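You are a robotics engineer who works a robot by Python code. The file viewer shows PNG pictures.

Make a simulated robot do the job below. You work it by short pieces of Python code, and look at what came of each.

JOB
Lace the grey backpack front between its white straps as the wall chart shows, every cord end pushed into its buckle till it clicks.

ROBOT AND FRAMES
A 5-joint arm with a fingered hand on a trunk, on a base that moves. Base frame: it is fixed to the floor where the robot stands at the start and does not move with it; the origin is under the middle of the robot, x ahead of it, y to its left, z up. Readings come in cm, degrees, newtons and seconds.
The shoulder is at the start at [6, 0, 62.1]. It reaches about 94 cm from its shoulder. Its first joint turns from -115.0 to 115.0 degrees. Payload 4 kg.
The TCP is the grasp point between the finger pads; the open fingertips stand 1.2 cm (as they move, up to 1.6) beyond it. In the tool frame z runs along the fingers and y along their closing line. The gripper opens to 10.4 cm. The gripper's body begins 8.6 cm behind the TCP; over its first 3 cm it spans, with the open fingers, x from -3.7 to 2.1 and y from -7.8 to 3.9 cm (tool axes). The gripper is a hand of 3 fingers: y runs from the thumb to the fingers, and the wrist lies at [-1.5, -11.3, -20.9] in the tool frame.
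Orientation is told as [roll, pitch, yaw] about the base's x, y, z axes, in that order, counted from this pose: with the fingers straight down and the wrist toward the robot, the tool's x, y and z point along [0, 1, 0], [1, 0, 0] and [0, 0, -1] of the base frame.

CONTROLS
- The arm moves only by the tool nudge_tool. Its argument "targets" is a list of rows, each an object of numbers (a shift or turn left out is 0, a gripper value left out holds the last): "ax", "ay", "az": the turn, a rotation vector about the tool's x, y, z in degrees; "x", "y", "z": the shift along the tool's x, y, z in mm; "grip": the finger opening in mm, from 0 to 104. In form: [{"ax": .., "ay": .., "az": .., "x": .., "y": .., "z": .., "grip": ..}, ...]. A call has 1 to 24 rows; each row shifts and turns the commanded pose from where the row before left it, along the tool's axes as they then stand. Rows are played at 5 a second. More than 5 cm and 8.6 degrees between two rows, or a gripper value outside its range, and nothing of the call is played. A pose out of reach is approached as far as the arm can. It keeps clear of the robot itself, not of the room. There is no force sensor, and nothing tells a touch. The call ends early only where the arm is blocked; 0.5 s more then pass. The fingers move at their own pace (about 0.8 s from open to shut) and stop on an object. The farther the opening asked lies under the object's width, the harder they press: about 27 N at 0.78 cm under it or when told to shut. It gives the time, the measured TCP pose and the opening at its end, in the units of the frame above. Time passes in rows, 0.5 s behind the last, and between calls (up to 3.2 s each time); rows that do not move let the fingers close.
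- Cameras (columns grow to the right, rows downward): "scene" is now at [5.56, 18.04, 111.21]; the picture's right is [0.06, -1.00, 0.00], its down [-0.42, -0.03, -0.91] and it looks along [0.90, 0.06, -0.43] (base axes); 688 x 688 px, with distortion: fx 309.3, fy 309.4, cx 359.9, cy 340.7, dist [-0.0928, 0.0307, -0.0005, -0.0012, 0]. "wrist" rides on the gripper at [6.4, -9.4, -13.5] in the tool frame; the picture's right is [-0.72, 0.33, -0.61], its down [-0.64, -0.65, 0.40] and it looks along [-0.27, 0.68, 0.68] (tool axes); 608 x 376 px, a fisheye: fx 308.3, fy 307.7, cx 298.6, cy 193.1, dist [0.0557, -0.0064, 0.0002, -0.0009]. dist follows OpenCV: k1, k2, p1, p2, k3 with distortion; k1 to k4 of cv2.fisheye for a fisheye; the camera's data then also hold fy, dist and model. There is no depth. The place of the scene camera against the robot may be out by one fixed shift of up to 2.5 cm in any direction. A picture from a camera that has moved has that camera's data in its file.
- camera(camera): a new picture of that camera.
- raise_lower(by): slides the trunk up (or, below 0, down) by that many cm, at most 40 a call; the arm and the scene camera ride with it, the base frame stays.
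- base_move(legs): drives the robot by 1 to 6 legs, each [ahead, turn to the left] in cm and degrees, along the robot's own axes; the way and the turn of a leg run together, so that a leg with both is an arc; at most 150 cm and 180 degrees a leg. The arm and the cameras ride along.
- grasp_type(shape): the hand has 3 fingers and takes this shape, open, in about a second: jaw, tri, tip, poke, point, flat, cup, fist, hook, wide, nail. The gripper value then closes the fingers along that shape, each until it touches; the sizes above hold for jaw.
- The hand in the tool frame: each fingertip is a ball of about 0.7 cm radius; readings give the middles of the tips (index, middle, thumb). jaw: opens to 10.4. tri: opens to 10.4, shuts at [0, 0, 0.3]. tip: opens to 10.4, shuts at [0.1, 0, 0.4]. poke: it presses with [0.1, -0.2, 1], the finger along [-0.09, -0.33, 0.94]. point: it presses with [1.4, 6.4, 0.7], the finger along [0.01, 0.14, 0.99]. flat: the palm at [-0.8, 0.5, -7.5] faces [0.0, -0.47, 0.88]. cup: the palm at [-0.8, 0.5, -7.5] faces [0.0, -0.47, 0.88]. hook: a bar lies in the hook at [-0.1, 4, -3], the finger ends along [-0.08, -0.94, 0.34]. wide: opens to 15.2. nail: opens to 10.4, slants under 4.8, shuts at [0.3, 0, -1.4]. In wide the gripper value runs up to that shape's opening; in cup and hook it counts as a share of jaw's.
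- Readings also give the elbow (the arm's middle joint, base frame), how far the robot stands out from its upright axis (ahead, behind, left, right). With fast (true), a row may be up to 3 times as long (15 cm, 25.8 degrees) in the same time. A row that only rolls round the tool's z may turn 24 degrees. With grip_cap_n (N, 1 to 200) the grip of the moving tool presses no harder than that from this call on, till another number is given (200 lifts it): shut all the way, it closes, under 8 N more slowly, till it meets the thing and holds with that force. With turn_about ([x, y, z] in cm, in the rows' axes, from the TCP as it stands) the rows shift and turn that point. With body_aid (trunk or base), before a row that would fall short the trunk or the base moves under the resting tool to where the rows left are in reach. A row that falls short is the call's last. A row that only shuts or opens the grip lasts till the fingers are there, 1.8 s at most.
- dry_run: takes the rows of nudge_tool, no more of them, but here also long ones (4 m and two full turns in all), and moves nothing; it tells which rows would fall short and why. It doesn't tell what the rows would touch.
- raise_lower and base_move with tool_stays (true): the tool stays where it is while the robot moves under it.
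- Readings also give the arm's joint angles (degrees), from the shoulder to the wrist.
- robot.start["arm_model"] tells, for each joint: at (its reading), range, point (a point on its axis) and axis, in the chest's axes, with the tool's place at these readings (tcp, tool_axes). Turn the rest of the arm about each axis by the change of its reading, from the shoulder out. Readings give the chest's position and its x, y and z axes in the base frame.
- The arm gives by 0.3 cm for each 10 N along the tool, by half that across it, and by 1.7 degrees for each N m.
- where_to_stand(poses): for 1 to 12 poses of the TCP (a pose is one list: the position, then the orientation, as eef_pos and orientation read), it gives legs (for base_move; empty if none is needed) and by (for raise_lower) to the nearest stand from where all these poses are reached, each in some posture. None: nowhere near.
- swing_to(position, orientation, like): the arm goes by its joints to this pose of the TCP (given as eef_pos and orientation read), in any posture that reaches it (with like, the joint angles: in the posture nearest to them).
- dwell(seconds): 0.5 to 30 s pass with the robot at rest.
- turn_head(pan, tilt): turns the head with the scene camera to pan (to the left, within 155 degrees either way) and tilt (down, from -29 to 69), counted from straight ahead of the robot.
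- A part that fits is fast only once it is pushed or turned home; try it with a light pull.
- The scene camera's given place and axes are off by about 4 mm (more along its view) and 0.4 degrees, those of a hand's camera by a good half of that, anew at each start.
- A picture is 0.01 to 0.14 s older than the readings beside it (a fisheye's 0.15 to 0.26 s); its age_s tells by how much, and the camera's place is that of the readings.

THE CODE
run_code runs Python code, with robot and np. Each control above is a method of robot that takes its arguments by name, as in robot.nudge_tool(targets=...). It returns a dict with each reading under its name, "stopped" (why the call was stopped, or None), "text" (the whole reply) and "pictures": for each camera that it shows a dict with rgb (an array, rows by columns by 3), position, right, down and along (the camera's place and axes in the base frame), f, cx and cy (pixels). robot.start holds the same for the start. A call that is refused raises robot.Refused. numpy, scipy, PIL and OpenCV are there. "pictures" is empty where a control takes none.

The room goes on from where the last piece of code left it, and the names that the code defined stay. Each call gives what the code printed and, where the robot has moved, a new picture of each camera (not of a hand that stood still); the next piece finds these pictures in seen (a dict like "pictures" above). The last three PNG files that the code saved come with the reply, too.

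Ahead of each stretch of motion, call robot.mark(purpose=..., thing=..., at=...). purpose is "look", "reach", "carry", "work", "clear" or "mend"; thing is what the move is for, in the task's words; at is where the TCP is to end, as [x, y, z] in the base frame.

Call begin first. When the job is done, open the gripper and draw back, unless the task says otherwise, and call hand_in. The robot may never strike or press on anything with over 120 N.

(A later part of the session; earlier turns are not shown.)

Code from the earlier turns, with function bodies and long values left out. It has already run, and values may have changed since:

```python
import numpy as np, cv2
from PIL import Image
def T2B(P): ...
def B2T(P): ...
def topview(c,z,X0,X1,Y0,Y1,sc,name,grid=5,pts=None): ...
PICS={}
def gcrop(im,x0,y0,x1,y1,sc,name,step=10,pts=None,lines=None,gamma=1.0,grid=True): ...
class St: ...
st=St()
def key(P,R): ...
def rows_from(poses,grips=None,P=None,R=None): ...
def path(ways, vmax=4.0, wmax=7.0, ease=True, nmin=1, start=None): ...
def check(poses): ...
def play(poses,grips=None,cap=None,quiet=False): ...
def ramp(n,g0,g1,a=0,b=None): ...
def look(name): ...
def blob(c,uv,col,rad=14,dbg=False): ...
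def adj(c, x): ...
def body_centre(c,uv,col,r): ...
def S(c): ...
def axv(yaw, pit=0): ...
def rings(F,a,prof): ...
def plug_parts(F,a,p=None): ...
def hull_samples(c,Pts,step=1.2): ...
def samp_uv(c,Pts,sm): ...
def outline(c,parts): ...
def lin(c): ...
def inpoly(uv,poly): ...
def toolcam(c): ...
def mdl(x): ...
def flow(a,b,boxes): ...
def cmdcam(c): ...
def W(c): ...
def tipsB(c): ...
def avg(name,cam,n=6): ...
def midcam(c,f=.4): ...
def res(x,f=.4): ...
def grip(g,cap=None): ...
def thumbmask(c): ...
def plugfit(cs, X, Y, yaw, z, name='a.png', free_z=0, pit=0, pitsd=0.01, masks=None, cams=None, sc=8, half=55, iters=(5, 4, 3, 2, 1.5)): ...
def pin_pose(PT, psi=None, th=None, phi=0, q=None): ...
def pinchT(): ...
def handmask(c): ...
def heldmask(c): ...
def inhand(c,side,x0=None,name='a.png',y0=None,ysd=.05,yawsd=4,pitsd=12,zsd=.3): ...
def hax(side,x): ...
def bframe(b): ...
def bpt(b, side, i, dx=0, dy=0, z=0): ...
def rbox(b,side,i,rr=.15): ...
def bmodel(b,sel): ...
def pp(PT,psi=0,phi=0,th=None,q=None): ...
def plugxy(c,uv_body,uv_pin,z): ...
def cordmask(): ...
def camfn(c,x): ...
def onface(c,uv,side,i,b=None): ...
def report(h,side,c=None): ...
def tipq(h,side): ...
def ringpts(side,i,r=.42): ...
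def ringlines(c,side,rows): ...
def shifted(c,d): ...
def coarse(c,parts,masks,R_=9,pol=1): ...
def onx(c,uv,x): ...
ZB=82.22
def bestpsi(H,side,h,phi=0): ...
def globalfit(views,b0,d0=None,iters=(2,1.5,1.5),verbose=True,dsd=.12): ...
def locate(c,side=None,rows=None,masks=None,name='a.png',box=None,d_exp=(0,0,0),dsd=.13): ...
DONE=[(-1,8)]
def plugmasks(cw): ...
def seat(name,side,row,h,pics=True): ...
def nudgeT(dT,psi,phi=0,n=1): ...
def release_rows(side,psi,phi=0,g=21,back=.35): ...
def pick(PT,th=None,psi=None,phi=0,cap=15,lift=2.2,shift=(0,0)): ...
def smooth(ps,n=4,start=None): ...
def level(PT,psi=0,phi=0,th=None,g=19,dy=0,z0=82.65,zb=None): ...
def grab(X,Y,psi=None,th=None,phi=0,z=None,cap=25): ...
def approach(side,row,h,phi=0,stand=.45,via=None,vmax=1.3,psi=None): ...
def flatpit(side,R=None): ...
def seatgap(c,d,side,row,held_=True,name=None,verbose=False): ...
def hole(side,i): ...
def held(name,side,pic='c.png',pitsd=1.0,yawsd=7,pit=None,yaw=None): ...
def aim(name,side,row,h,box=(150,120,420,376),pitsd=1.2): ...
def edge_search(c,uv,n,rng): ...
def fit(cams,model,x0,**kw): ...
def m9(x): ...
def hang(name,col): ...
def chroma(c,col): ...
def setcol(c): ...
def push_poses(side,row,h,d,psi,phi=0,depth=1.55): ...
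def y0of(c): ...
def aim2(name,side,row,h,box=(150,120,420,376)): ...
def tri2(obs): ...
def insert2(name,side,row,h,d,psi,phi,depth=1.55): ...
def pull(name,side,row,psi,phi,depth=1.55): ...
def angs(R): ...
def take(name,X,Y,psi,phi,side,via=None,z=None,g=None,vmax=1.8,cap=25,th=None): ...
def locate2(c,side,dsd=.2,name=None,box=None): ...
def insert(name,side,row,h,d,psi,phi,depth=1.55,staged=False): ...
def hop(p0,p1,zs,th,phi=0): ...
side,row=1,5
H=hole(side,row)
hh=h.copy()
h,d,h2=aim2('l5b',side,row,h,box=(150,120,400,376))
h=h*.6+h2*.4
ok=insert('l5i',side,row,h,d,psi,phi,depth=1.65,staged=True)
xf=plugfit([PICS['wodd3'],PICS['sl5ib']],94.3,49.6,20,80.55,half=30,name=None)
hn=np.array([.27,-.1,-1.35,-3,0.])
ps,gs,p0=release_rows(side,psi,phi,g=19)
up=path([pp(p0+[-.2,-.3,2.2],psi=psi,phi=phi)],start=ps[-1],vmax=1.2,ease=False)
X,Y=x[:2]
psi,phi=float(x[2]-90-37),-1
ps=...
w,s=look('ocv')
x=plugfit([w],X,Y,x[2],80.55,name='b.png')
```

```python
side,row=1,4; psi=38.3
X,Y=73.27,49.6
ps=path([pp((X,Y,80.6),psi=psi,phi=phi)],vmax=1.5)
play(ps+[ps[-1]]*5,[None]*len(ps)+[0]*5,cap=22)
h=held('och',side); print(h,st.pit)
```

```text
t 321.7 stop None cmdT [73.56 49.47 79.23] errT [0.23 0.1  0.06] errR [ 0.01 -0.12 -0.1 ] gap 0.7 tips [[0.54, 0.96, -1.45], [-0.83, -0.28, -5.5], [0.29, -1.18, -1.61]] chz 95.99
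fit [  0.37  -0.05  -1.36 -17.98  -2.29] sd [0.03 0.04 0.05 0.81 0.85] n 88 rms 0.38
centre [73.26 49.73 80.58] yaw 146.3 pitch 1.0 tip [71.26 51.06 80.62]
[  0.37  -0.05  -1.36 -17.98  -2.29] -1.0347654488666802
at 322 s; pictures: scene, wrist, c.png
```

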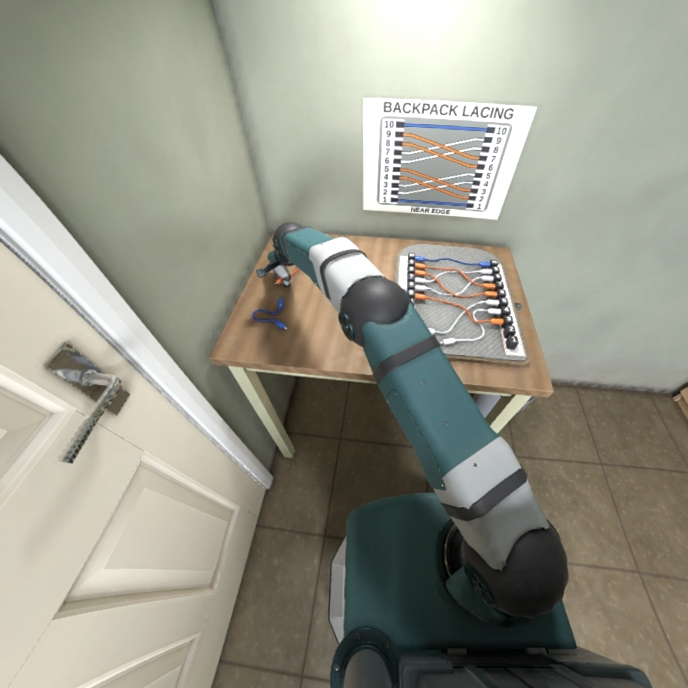

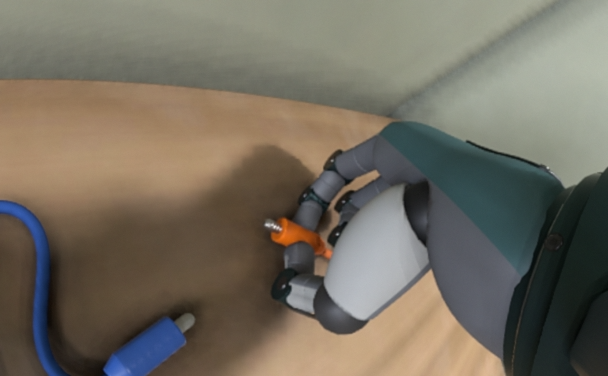

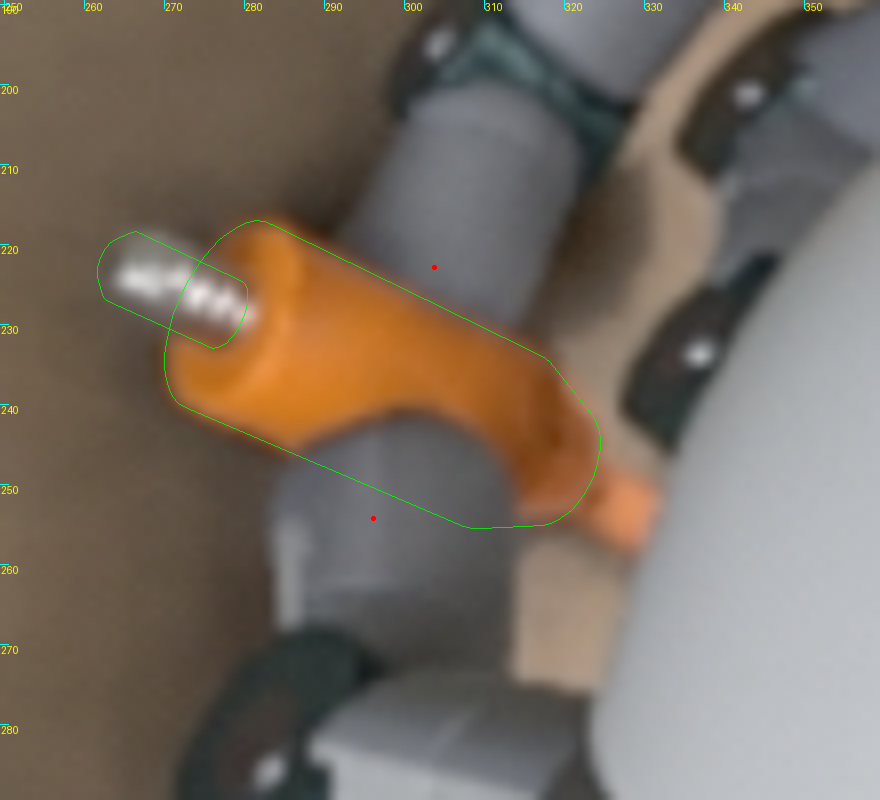

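```python
robot.mark(purpose='carry',thing='orange cord, end for buckle L4',at=T2B([54.8,-5.2,102]).tolist())
A=[pp((72.8,48.6,84.5),th=-1,phi=-1),pp((68,40,96),th=-1),pp((62,30.5,101.2),th=-1),pp((58,25,101.6),th=-1)]
ps=smooth(path(A,vmax=3.0,ease=False),3); print(len(ps),check(ps))
play(ps)
w,s=look('ocd'); topview(S(s),79.9,44,92,-20,60,11,'t.png')
h=inhand(w,side,[.37,-.1,-1.36,-8,-1],name='c.png',pitsd=2,yawsd=10,zsd=1,y0=-.1); print(h)
```

```text
15 True
t 325.2 stop None cmdT [ 58.23  24.8  100.22] errT [ 0.16 -0.03 -0.05] errR [-0.    0.   -0.22] gap 0.7 tips [[0.37, 0.87, -1.37], [-0.95, -0.23, -5.88], [0.29, -1.18, -1.61]] chz 95.99
fit [  0.3   -0.05  -1.34 -11.47  -3.7 ] sd [0.03 0.05 0.06 1.31 1.32] n 88 rms 0.43
[  0.3   -0.05  -1.34 -11.47  -3.7 ]
at 325 s; pictures: scene, wrist, t.png, c.png
```

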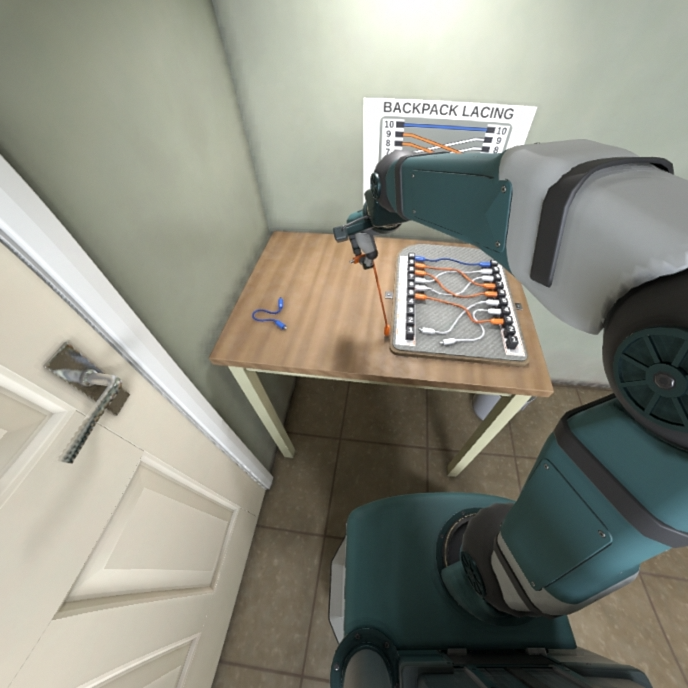

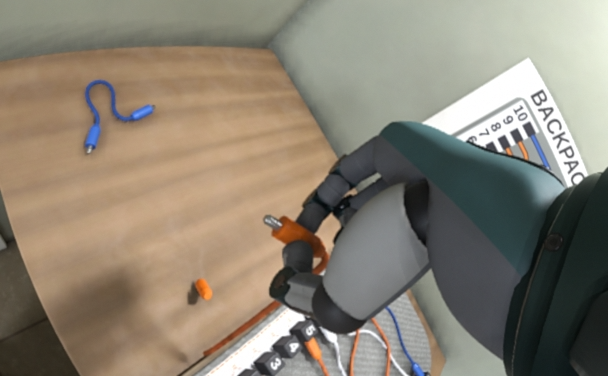

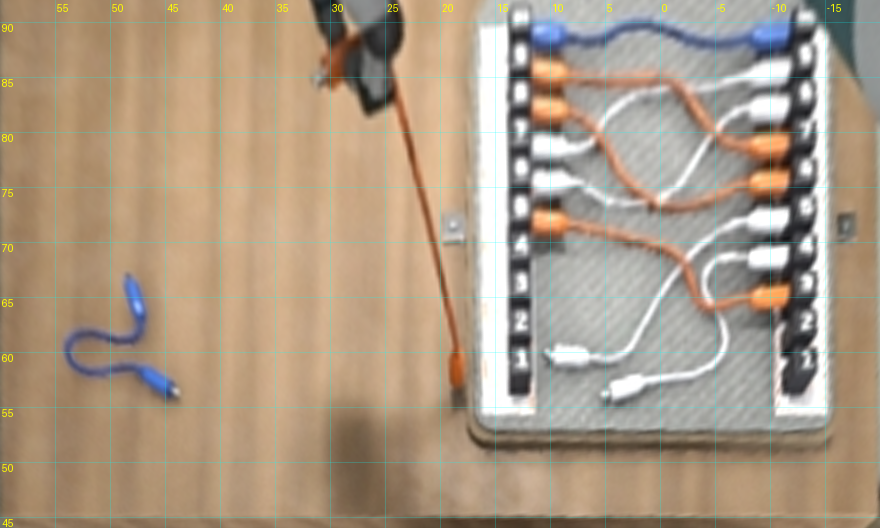

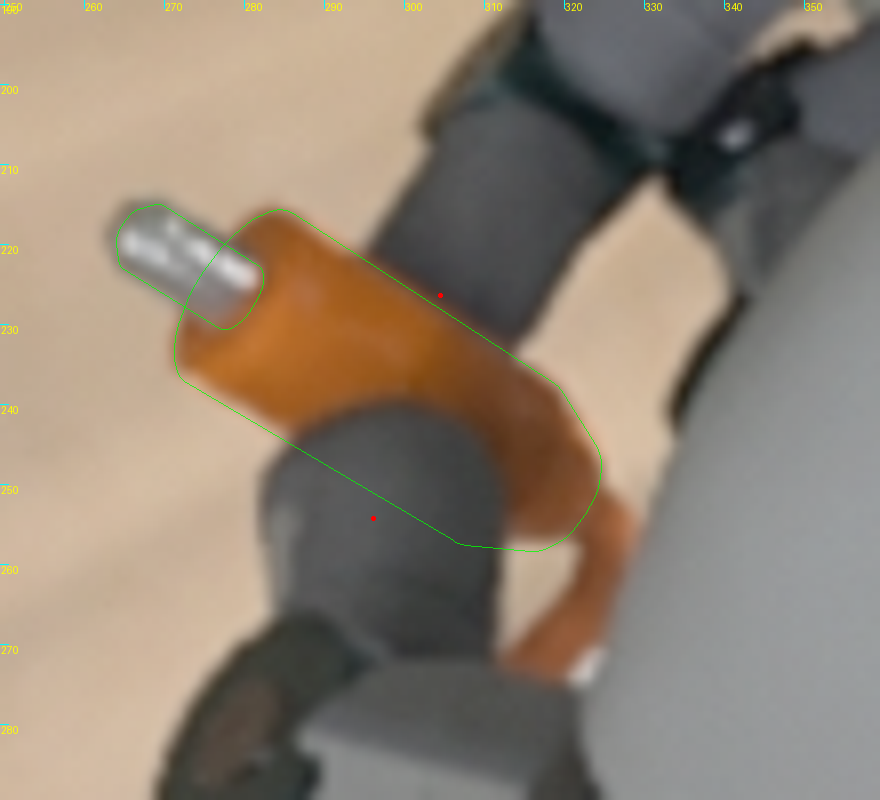

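```python
w,s=look('ocd2'); topview(S(s),79.9,44,80,5,40,20,'t.png'); Image.fromarray(w['rgb']).save('w.png')
```

```text
at 327 s; pictures: t.png, w.png
```

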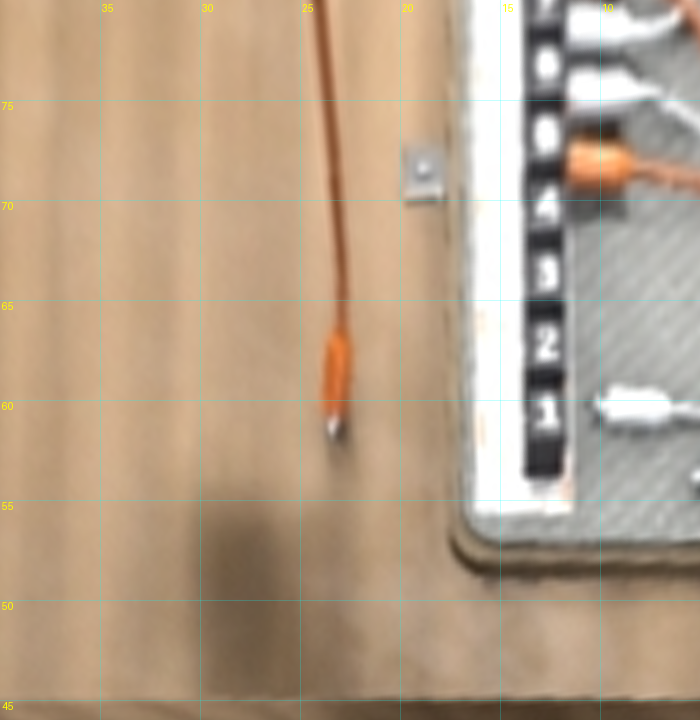

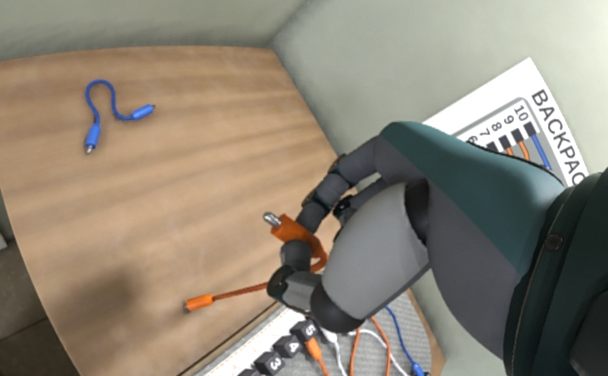

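```python
def hop2(p0,p1,zs,th,n=9,phi=0):
    inc=np.convolve(np.ones(5),np.ones(n)); inc=np.cumsum(inc)/inc.sum(); inc=np.r_[inc,np.ones(len(zs)-len(inc))]
    return [pp((p0[0]+(p1[0]-p0[0])*f,p0[1]+(p1[1]-p0[1])*f,z),th=th,phi=phi) for f,z in zip(inc,zs)]
ps=[pp((57.3,25.6,101.9),th=-1),pp((56.8,26.1,102.2),th=-1),pp((56.8,26.1,102.7),th=-1)]
zs=[104.4,106.4,107.6,107.7,107.7,107.7,107.5,107,106.5,106,105.6,105.2,104.6,103.9,103.5]
ps+=hop2((56.8,26.1),(54.9,-5.0),zs,-1)
ps+=[pp((55.1,-4.2,103.3),th=-1)]
play(ps)
w,s=look('ocl'); topview(S(s),81.5,44,92,-20,30,16,'t.png')
```

```text
t 331.7 stop None cmdT [ 55.18  -4.5  101.92] errT [ 0.04 -0.09 -0.09] errR [ 0.21  0.07 -0.18] gap 0.71 tips [[0.42, 0.94, -1.54], [-0.95, -0.23, -5.88], [0.4, -1.26, -1.51]] chz 95.99
at 332 s; pictures: scene, wrist, t.png
```

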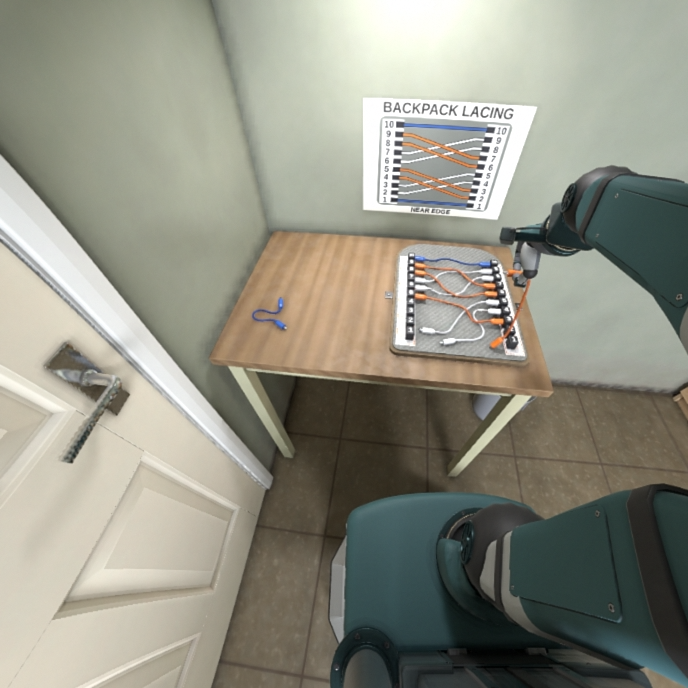

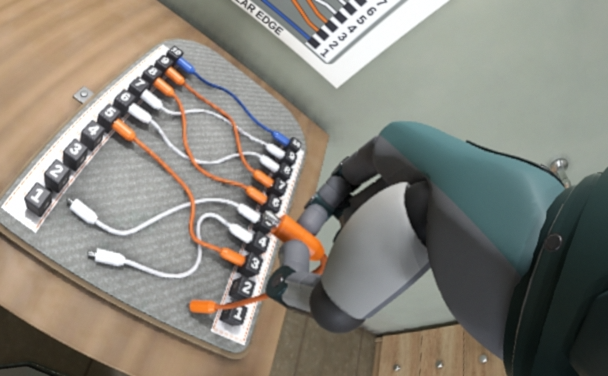

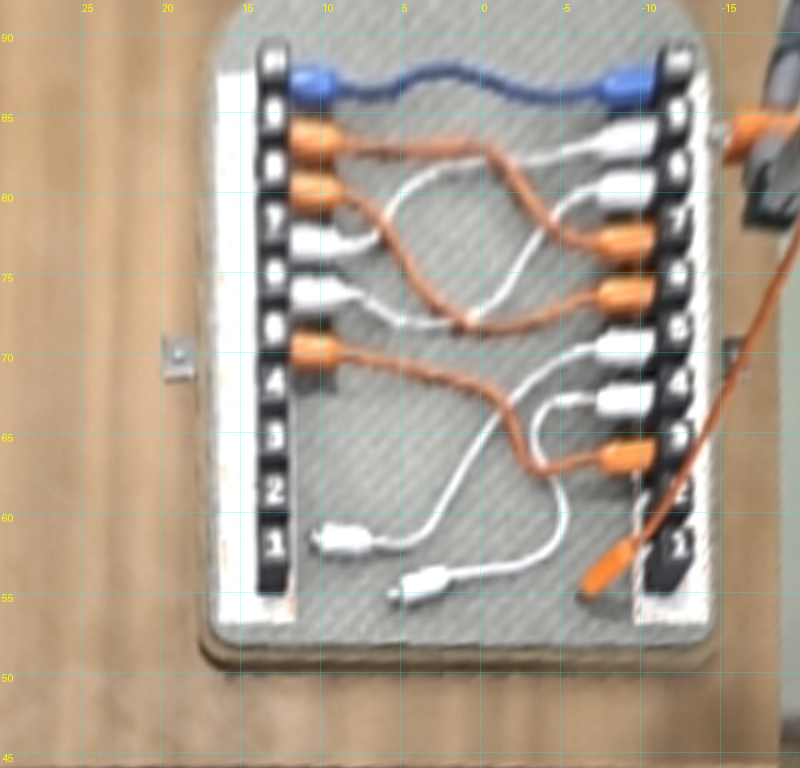

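```python
h=inhand(w,side,[.3,-.1,-1.36,-8,-3],name=None,pitsd=3,yawsd=10,zsd=1,y0=-.1); print(h,bestpsi(hole(1,4),1,h,-4))
robot.mark(purpose='carry',thing='orange cord, end for buckle L4',at=T2B([64.6,7,81]).tolist())
ways=[pp((54.8,-2.5,103.8),th=-1),pp((54.7,1.5,102.9),th=-1),pp((55,4.5,99.7),th=0),pp((60,6,95.5),th=1),pp((66,6.5,89.5),th=3,phi=-2),pp((65.5,7,85),th=4,phi=-3),pp((64.6,7,83.3),th=4,phi=-3)]
ps=path(ways,vmax=2.4); print(len(ps)); play(ps)
w,s=look('ocm'); topview(S(s),81.5,44,92,-20,30,16,'t.png')
h=inhand(w,side,h,name='c.png',pitsd=5,yawsd=10,zsd=1,y0=-.1); print(h,bestpsi(hole(1,4),1,h,-4))
```

```text
fit [ 0.32 -0.07 -1.33 -4.3  -4.24] sd [0.03 0.05 0.06 1.56 1.66] n 90 rms 0.37
[ 0.32 -0.07 -1.33 -4.3  -4.24] (np.float64(1.8242421155009987), np.float64(10.228448288246105))
15
t 335.1 stop None cmdT [64.79  6.83 81.91] errT [ 0.16  0.01 -0.05] errR [0.   0.   0.02] gap 0.73 tips [[0.42, 0.94, -1.54], [-0.95, -0.23, -5.88], [0.35, -1.17, -1.62]] chz 95.99
fit [ 0.3  -0.07 -1.35 -5.74 -2.94] sd [0.03 0.04 0.05 1.31 1.6 ] n 90 rms 0.25
[ 0.3  -0.07 -1.35 -5.74 -2.94] (np.float64(0.2714325732423244), np.float64(10.027224116372967))
at 335 s; pictures: scene, wrist, t.png, c.png
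```

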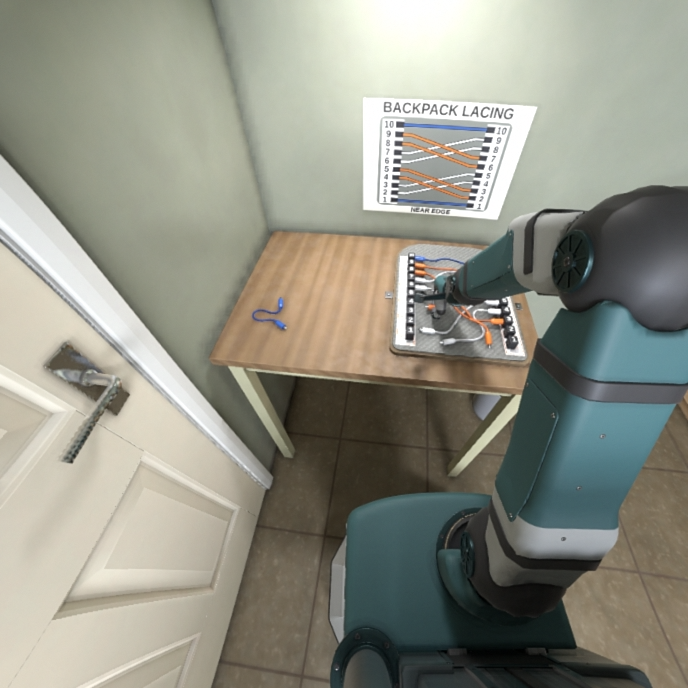

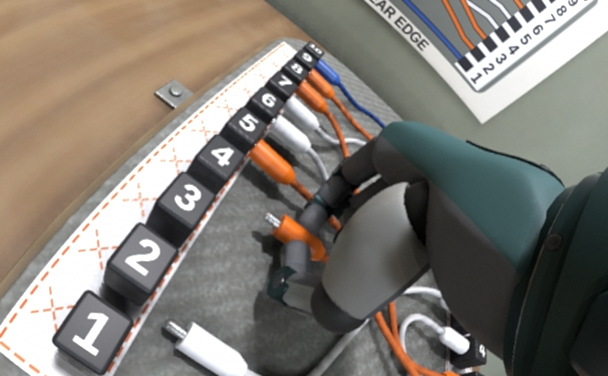

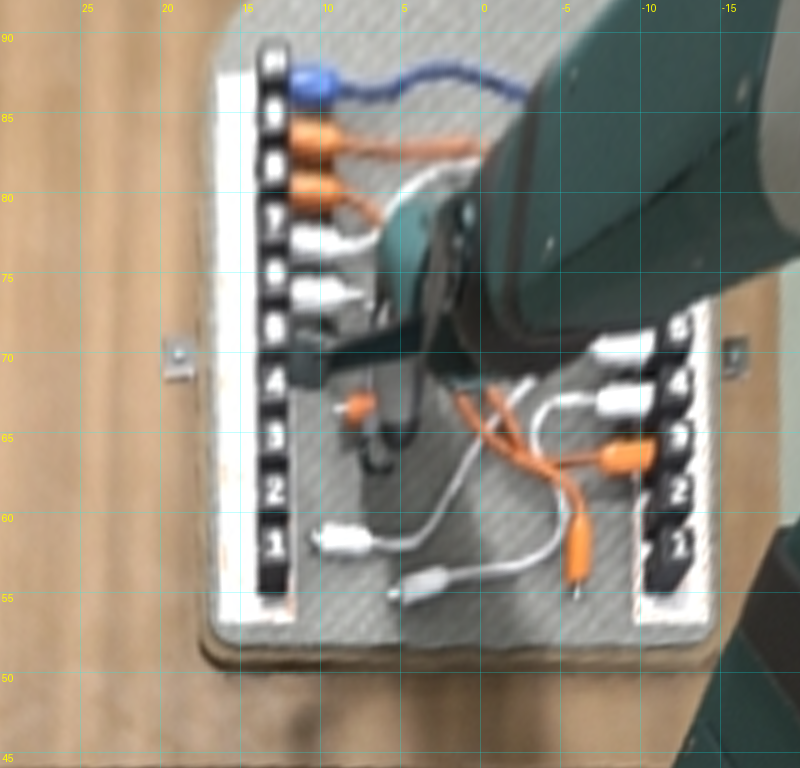

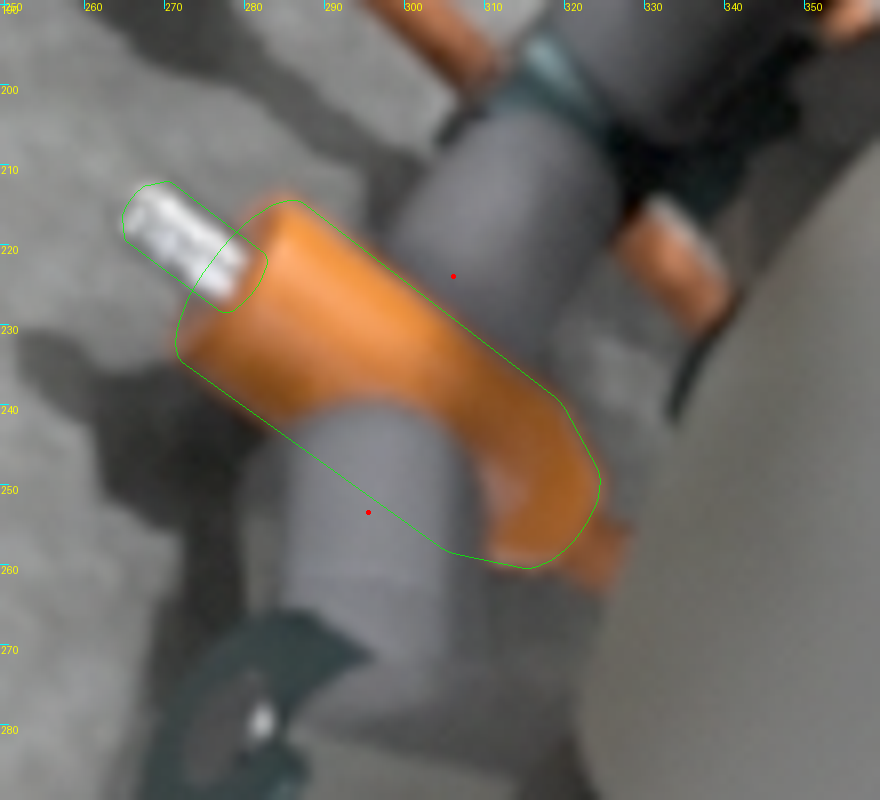

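```python
psi,phi=-4,-4
robot.mark(purpose='carry',thing='orange cord, end for buckle L4',at=T2B([64.6,7,80.9]).tolist())
ps=[pp((64.6,7,82.7),psi=psi,phi=phi),pp((64.6,7,82.4),psi=psi,phi=phi),pp((64.6,7,ZB+.1),psi=psi,phi=phi),pp((64.6,7,ZB+.03),psi=psi,phi=phi),pp((64.6,7,ZB+.03),psi=psi,phi=phi)]
play(ps,[None,None,18,18,18])
w,s=look('l4l'); x=plugfit([w],64.6,7.1,92,82.17); print(x,angs(st.R))
```

```text
t 336.9 stop None cmdT [64.81  6.88 80.86] errT [0.25 0.03 0.15] errR [0.06 0.1  0.  ] gap 1.84 tips [[0.32, 1.45, -1.41], [-0.95, -0.23, -5.88], [0.45, -1.66, -1.63]] chz 95.99
fit [64.66  7.02 87.16 82.17  0.  ] sd [0.01 0.01 0.54 0.   0.01] n 78 rms 0.27
[64.66  7.02 87.16 82.17  0.  ] (np.float64(6.334515952005157), np.float64(4.0), np.float64(-3.5552294076693585))
at 337 s; pictures: scene, wrist, a.png
```

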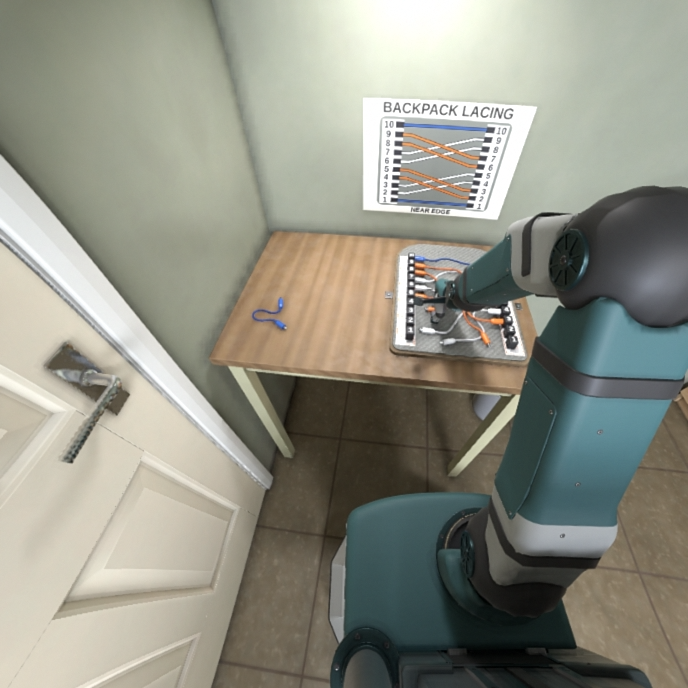

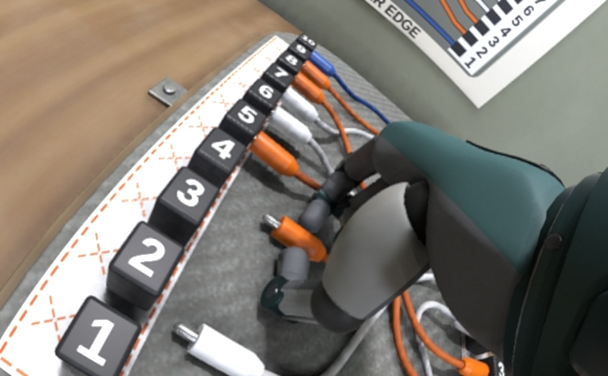

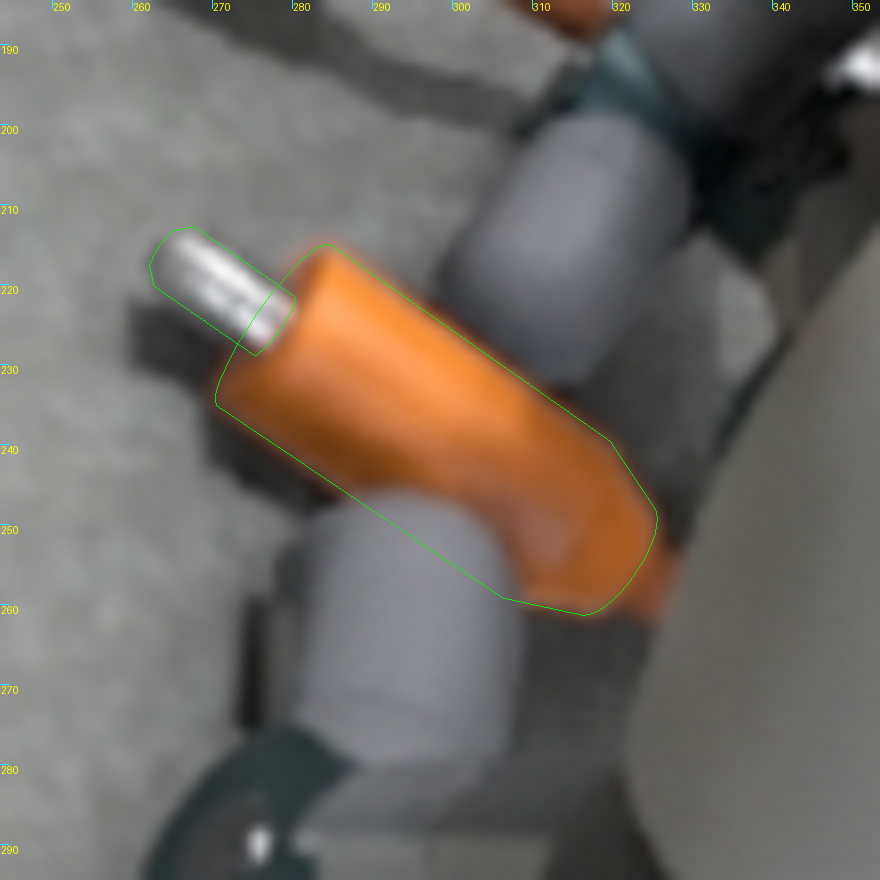

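```python
psi=-5.5
robot.mark(purpose='reach',thing='orange cord, end for buckle L4',at=T2B([64.6,7,80.9]).tolist())
h=take('l4h',64.63,6.93,psi,phi,side,vmax=1.5)
H=hole(side,row); hh=h.copy(); hh[3]=np.clip(h[3],-6,0); hh[4]-=1.5
robot.mark(purpose='carry',thing='orange cord, end for buckle L4',at=T2B(H+[0,-2.8,-1.3]).tolist())
psi,e=bestpsi(H,side,hh,phi); q=tipq(hh,side); print(psi,e)
play(path([pp(H+[-.5,-2.0,.05],psi=psi,phi=phi,q=q),pp(H+[-.15,-.9,.25],psi=psi,phi=phi,q=q),pp(H+[-.15,-.4,.2],psi=psi,phi=phi,q=q)],vmax=1.2,wmax=5))
h,d,h2=aim2('l4b',side,row,h,box=(150,120,400,376))
```

```text
t 338.4 stop None cmdT [64.84  6.83 80.85] errT [ 0.13 -0.03  0.22] errR [-0.09 -0.09  0.09] gap 0.65 tips [[0.45, 0.9, -1.43], [-0.91, -0.28, -5.3], [0.36, -1.18, -1.63]] chz 95.99
fit [ 0.33 -0.1  -1.35 -2.54  7.23] sd [0.03 0.04 0.05 0.91 0.96] n 93 rms 0.24
centre [64.66  7.   82.22] yaw 87.0 pitch 0.1 tip [64.78  9.4  82.22]
[ 0.33 -0.1  -1.35 -2.54  7.23] 7.484316898876177
-1.7125797380100436 1.084417897790457
t 339.7 stop None cmdT [65.3   9.13 81.87] errT [ 0.04  0.12 -0.04] errR [ 0.09 -0.1  -0.08] gap 0.39 tips [[0.55, 0.69, -1.2], [-0.87, -0.15, -5.89], [0.1, -1.33, -1.51]] chz 95.99
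fit [  0.08  -0.11  -1.24 -13.74   6.84] sd [0.04 0.05 0.06 1.2  1.17] n 92 rms 0.39
offset [ 0.08 -0.1  -0.1 ] sd [0.01 0.   0.03] n 382 rms 0.20
tip-hole [-0.54 -0.79 -0.12] yaw err 11.9 pitch -1.6
fit [  0.18  -0.28  -1.44 -15.29   4.78] sd [0.07 0.14 0.17 2.93 4.72] n 90 rms 0.36
free-fit tip minus fit tip [-0.25  0.07  0.27]
at 340 s; pictures: scene, wrist, c.png, b.png, a.png
```

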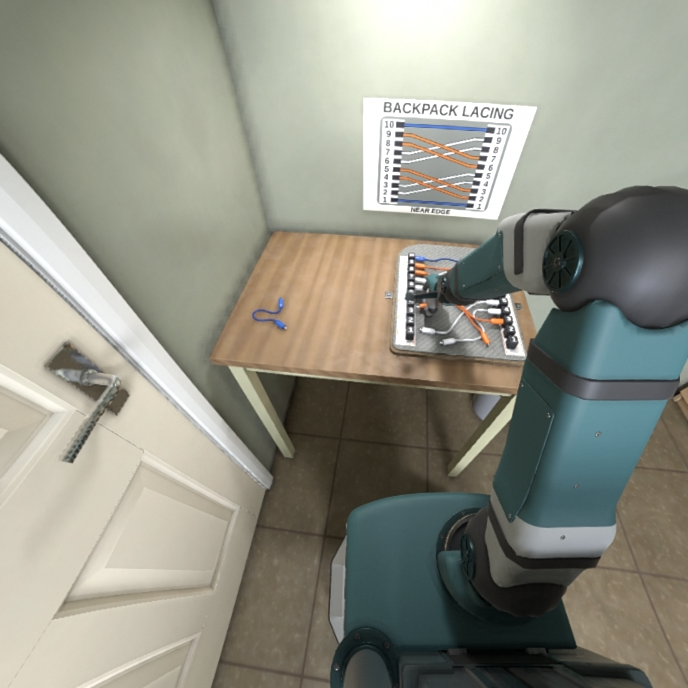

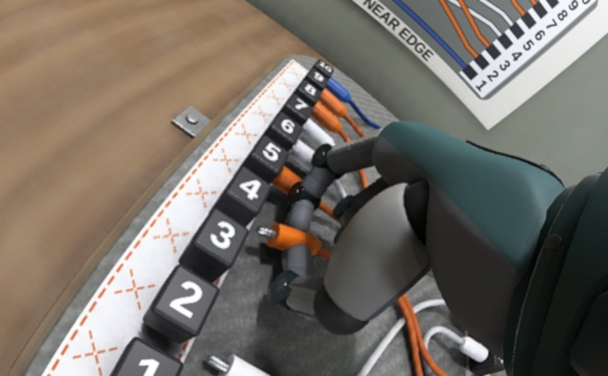

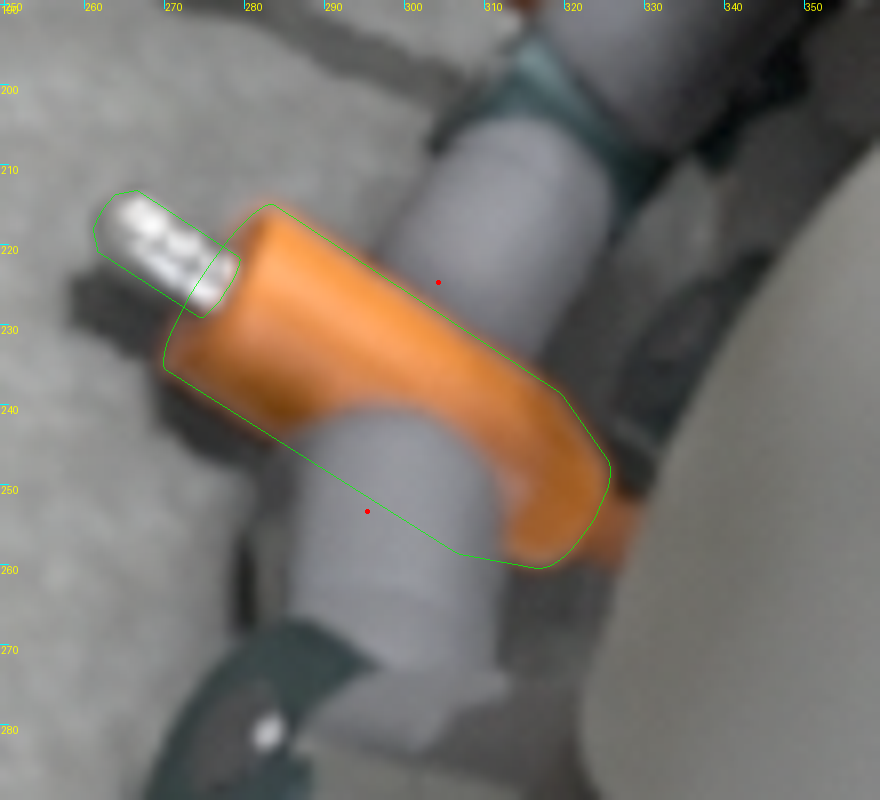

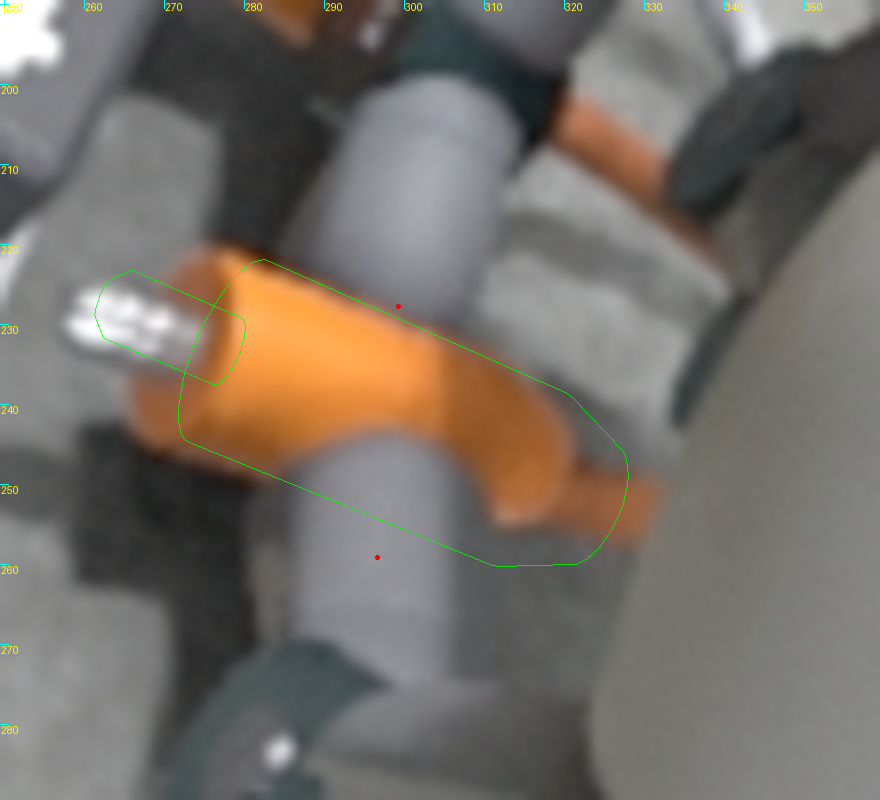

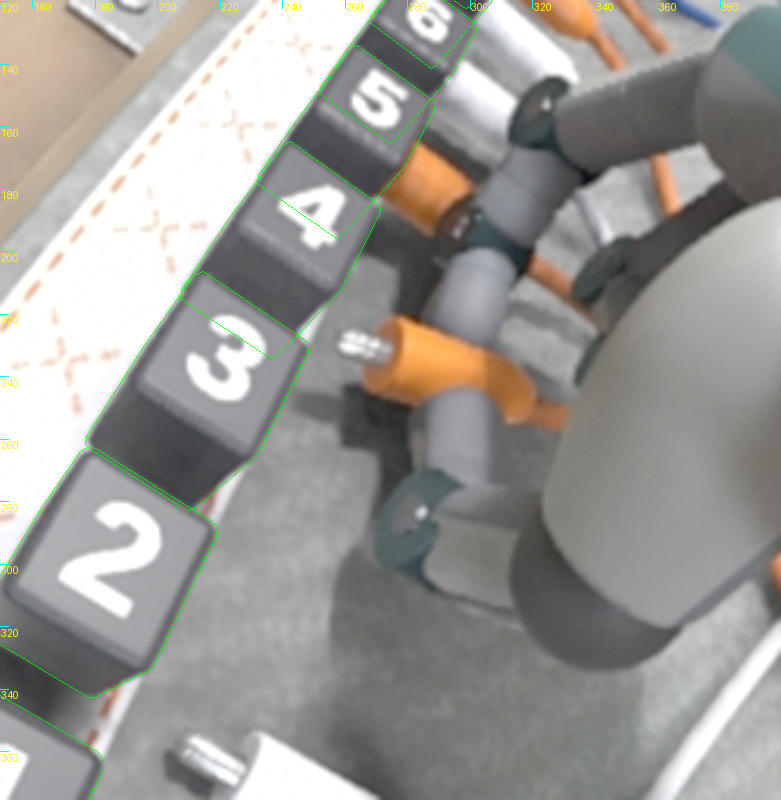

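```python
w,s=look('l4c'); gcrop(w['rgb'],200,120,420,340,4,'a.png',grid=False,gamma=.7)
```

```text
at 340 s; pictures: a.png
```

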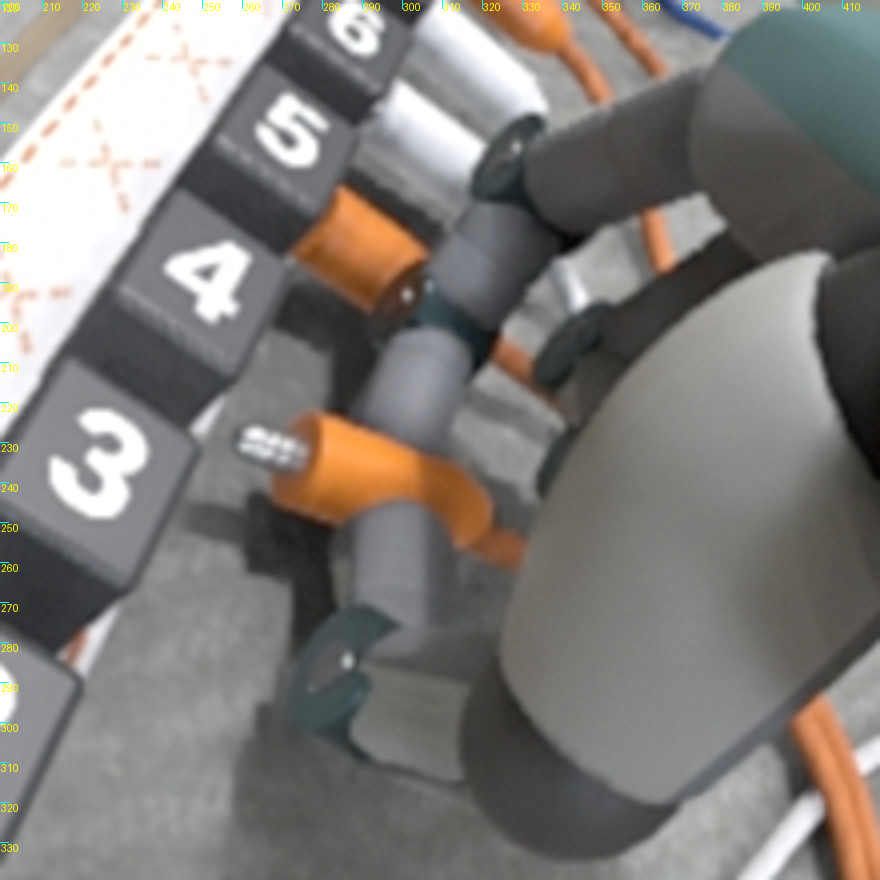

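```python
robot.mark(purpose='mend',thing='orange cord end for buckle L4',at=st.P.tolist())
p=(st.P.copy(),st.R.copy()); play([p,p],[0,0],cap=4)
w,s=look('l4d'); gcrop(w['rgb'],200,120,420,340,4,'a.png',grid=False,gamma=.7)
```

```text
t 340.7 stop None cmdT [65.3   9.13 81.87] errT [ 0.23 -0.05 -0.01] errR [ 0.19 -0.11 -0.07] gap 0.45 tips [[0.36, 0.74, -1.3], [-0.87, -0.15, -5.89], [0.15, -1.39, -1.4]] chz 95.98
at 341 s; pictures: scene, wrist, a.png
```

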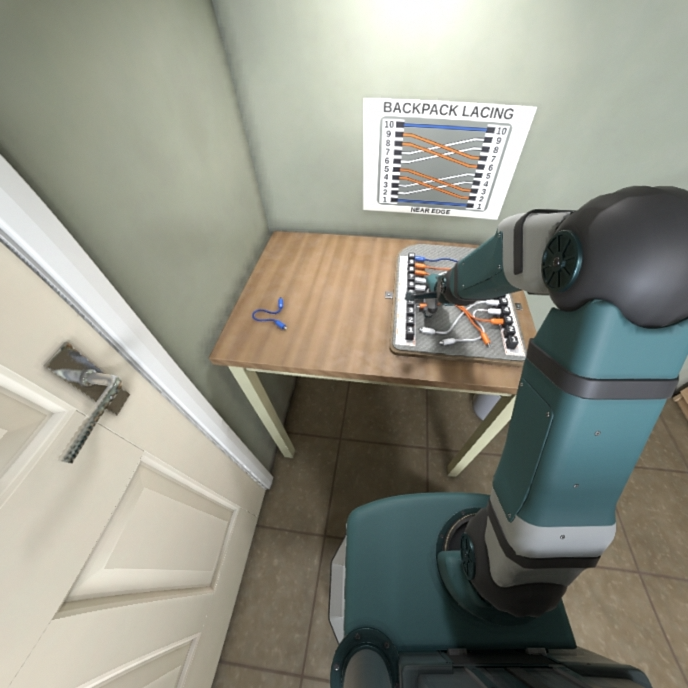

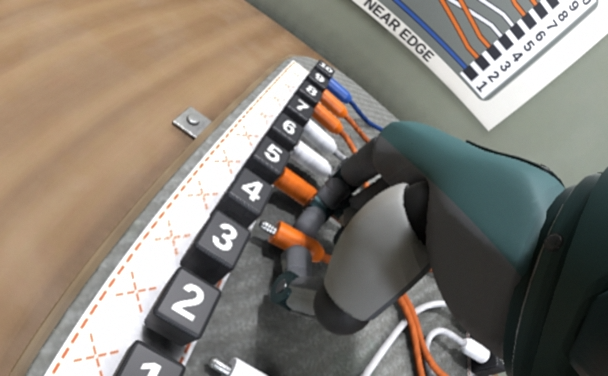

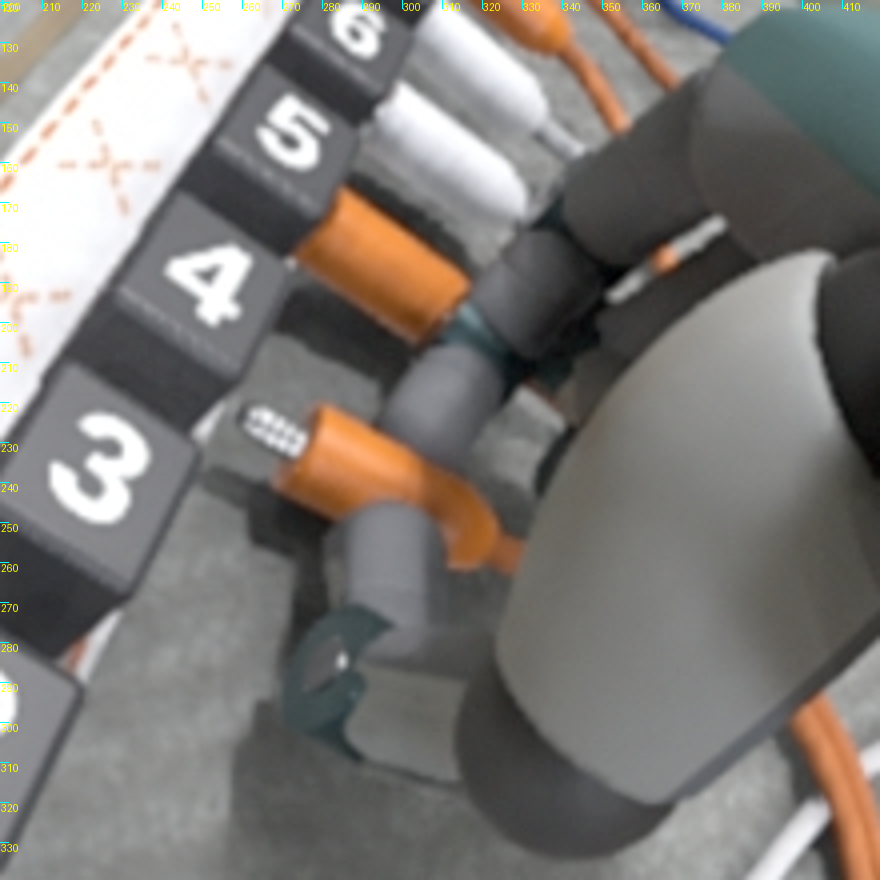

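```python
w,s=look('l4e')
h=inhand(w,side,[.35,-.2,-1.15,-10,5],name='b.png',pitsd=3,yawsd=8,zsd=1,y0=y0of(w)); print(y0of(w))
h2=inhand(w,side,h,name='c.png',pitsd=10,yawsd=10,zsd=1,y0=-.2,ysd=.3)
d=locate2(w,side)
for hh in (h,h2):
    a=B2T(st.R@hax(side,hh)); print('tip-hole',B2T(st.P+st.R@tipq(hh,side))+d-hole(side,row),'yaw err %.1f pitch %.1f'%(np.degrees(np.arcsin(-a[0]*side)),np.degrees(np.arcsin(a[2]))),bestpsi(H,side,hh,phi))
```

```text
fit [  0.22  -0.23  -1.17 -10.28   2.78] sd [0.03 0.04 0.05 1.27 1.8 ] n 92 rms 0.26
-0.23124999999999998
fit [  0.23  -0.26  -1.21 -11.7    0.64] sd [0.05 0.08 0.11 1.55 2.38] n 92 rms 0.24
offset [ 0.07  0.08 -0.12] sd [0.01 0.   0.03] n 384 rms 0.18
tip-hole [-0.42 -0.48 -0.11] yaw err 8.8 pitch 2.8 (np.float64(-5.358068266147982), np.float64(8.02405453845323))
tip-hole [-0.52 -0.49  0.02] yaw err 10.4 pitch 4.8 (np.float64(-5.285449330683971), np.float64(10.587782516774256))
at 341 s; pictures: b.png, c.png
```

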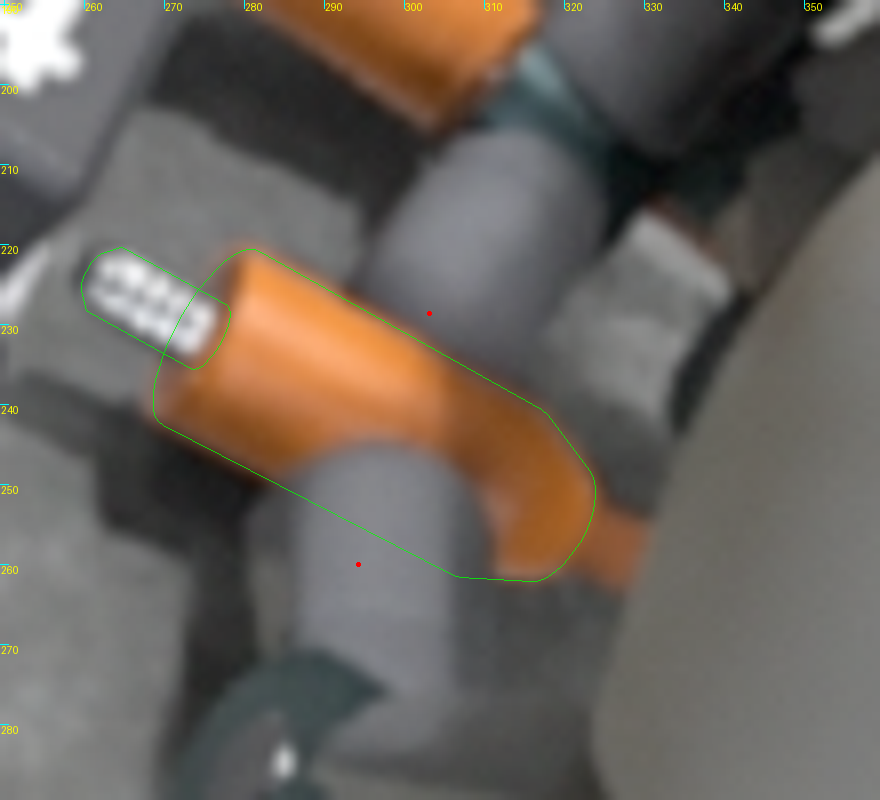

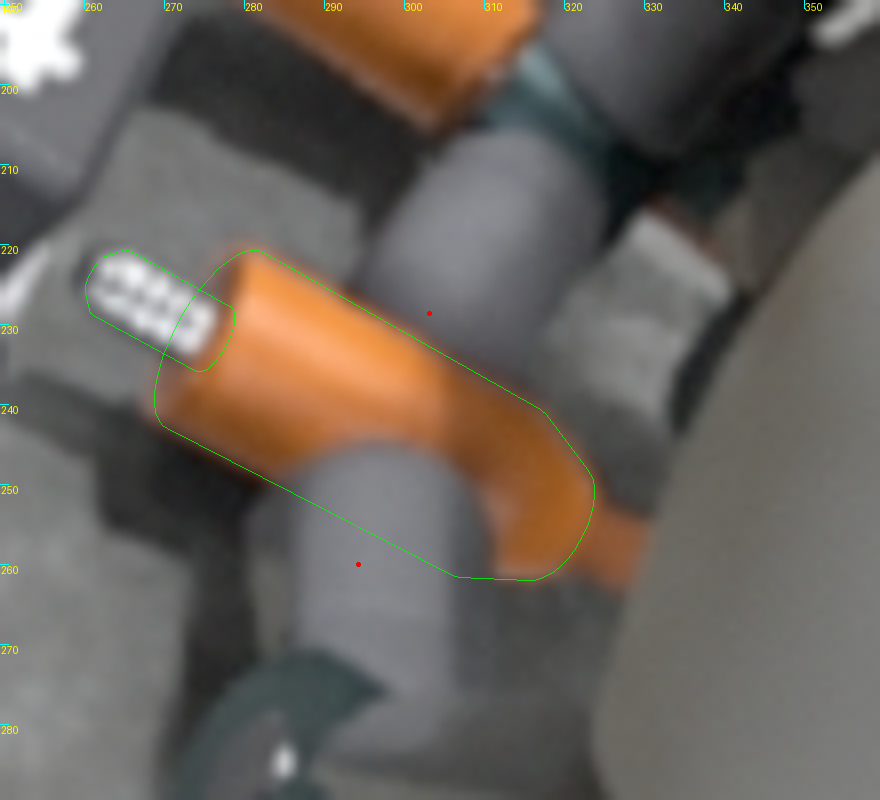

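```python
hh=(h+h2)/2; hh[3]=-9; psi=-4.5; q=tipq(hh,side)
robot.mark(purpose='carry',thing='orange cord, end for buckle L4',at=T2B(H+[0,-2.8,-1.3]).tolist())
ps=path([pp(H+[-.07,-.55,.12],psi=psi,phi=phi,q=q)],vmax=.4,ease=False)
play(ps+[ps[-1]],[0]*(len(ps)+1),cap=18)
def aim3(name,h,pit,pitsd=3):
    w,s=look(name); x0=h.copy(); x0[4]=pit
    h=inhand(w,side,x0,name='b.png',pitsd=pitsd,yawsd=8,zsd=1,y0=y0of(w))
    h2=inhand(w,side,h,name=None,pitsd=10,yawsd=10,zsd=1,y0=y0of(w),ysd=.3)
    d=locate2(w,side)
    for hh in (h,h2):
        a=B2T(st.R@hax(side,hh)); print('tip-hole',B2T(st.P+st.R@tipq(hh,side))+d-hole(side,row),'yaw err %.1f pitch %.1f'%(np.degrees(np.arcsin(-a[0]*side)),np.degrees(np.arcsin(a[2]))),np.round(bestpsi(hole(side,row),side,hh,phi),1))
    return h,d,h2
h,d,h2=aim3('l4f',hh,3)
```

```text
t 341.8 stop None cmdT [65.68  9.11 81.73] errT [ 0.14 -0.   -0.04] errR [ 0.22 -0.22 -0.28] gap 0.38 tips [[0.41, 0.73, -1.25], [-0.86, -0.2, -5.76], [-0.05, -1.32, -1.53]] chz 95.98
fit [  0.22  -0.23  -1.11 -18.34   2.71] sd [0.03 0.04 0.06 1.01 1.56] n 89 rms 0.31
fit [  0.29  -0.37  -1.28 -19.55   0.36] sd [0.05 0.09 0.12 1.18 2.1 ] n 89 rms 0.27
offset [-0.02 -0.21  0.01] sd [0.01 0.01 0.04] n 372 rms 0.32
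tip-hole [-0.38 -0.82 -0.11] yaw err 14.2 pitch 4.1 [-10.5  12.7]
tip-hole [-0.58 -0.78  0.15] yaw err 15.6 pitch 6.3 [-10.3  15.3]
at 342 s; pictures: scene, wrist, b.png
```

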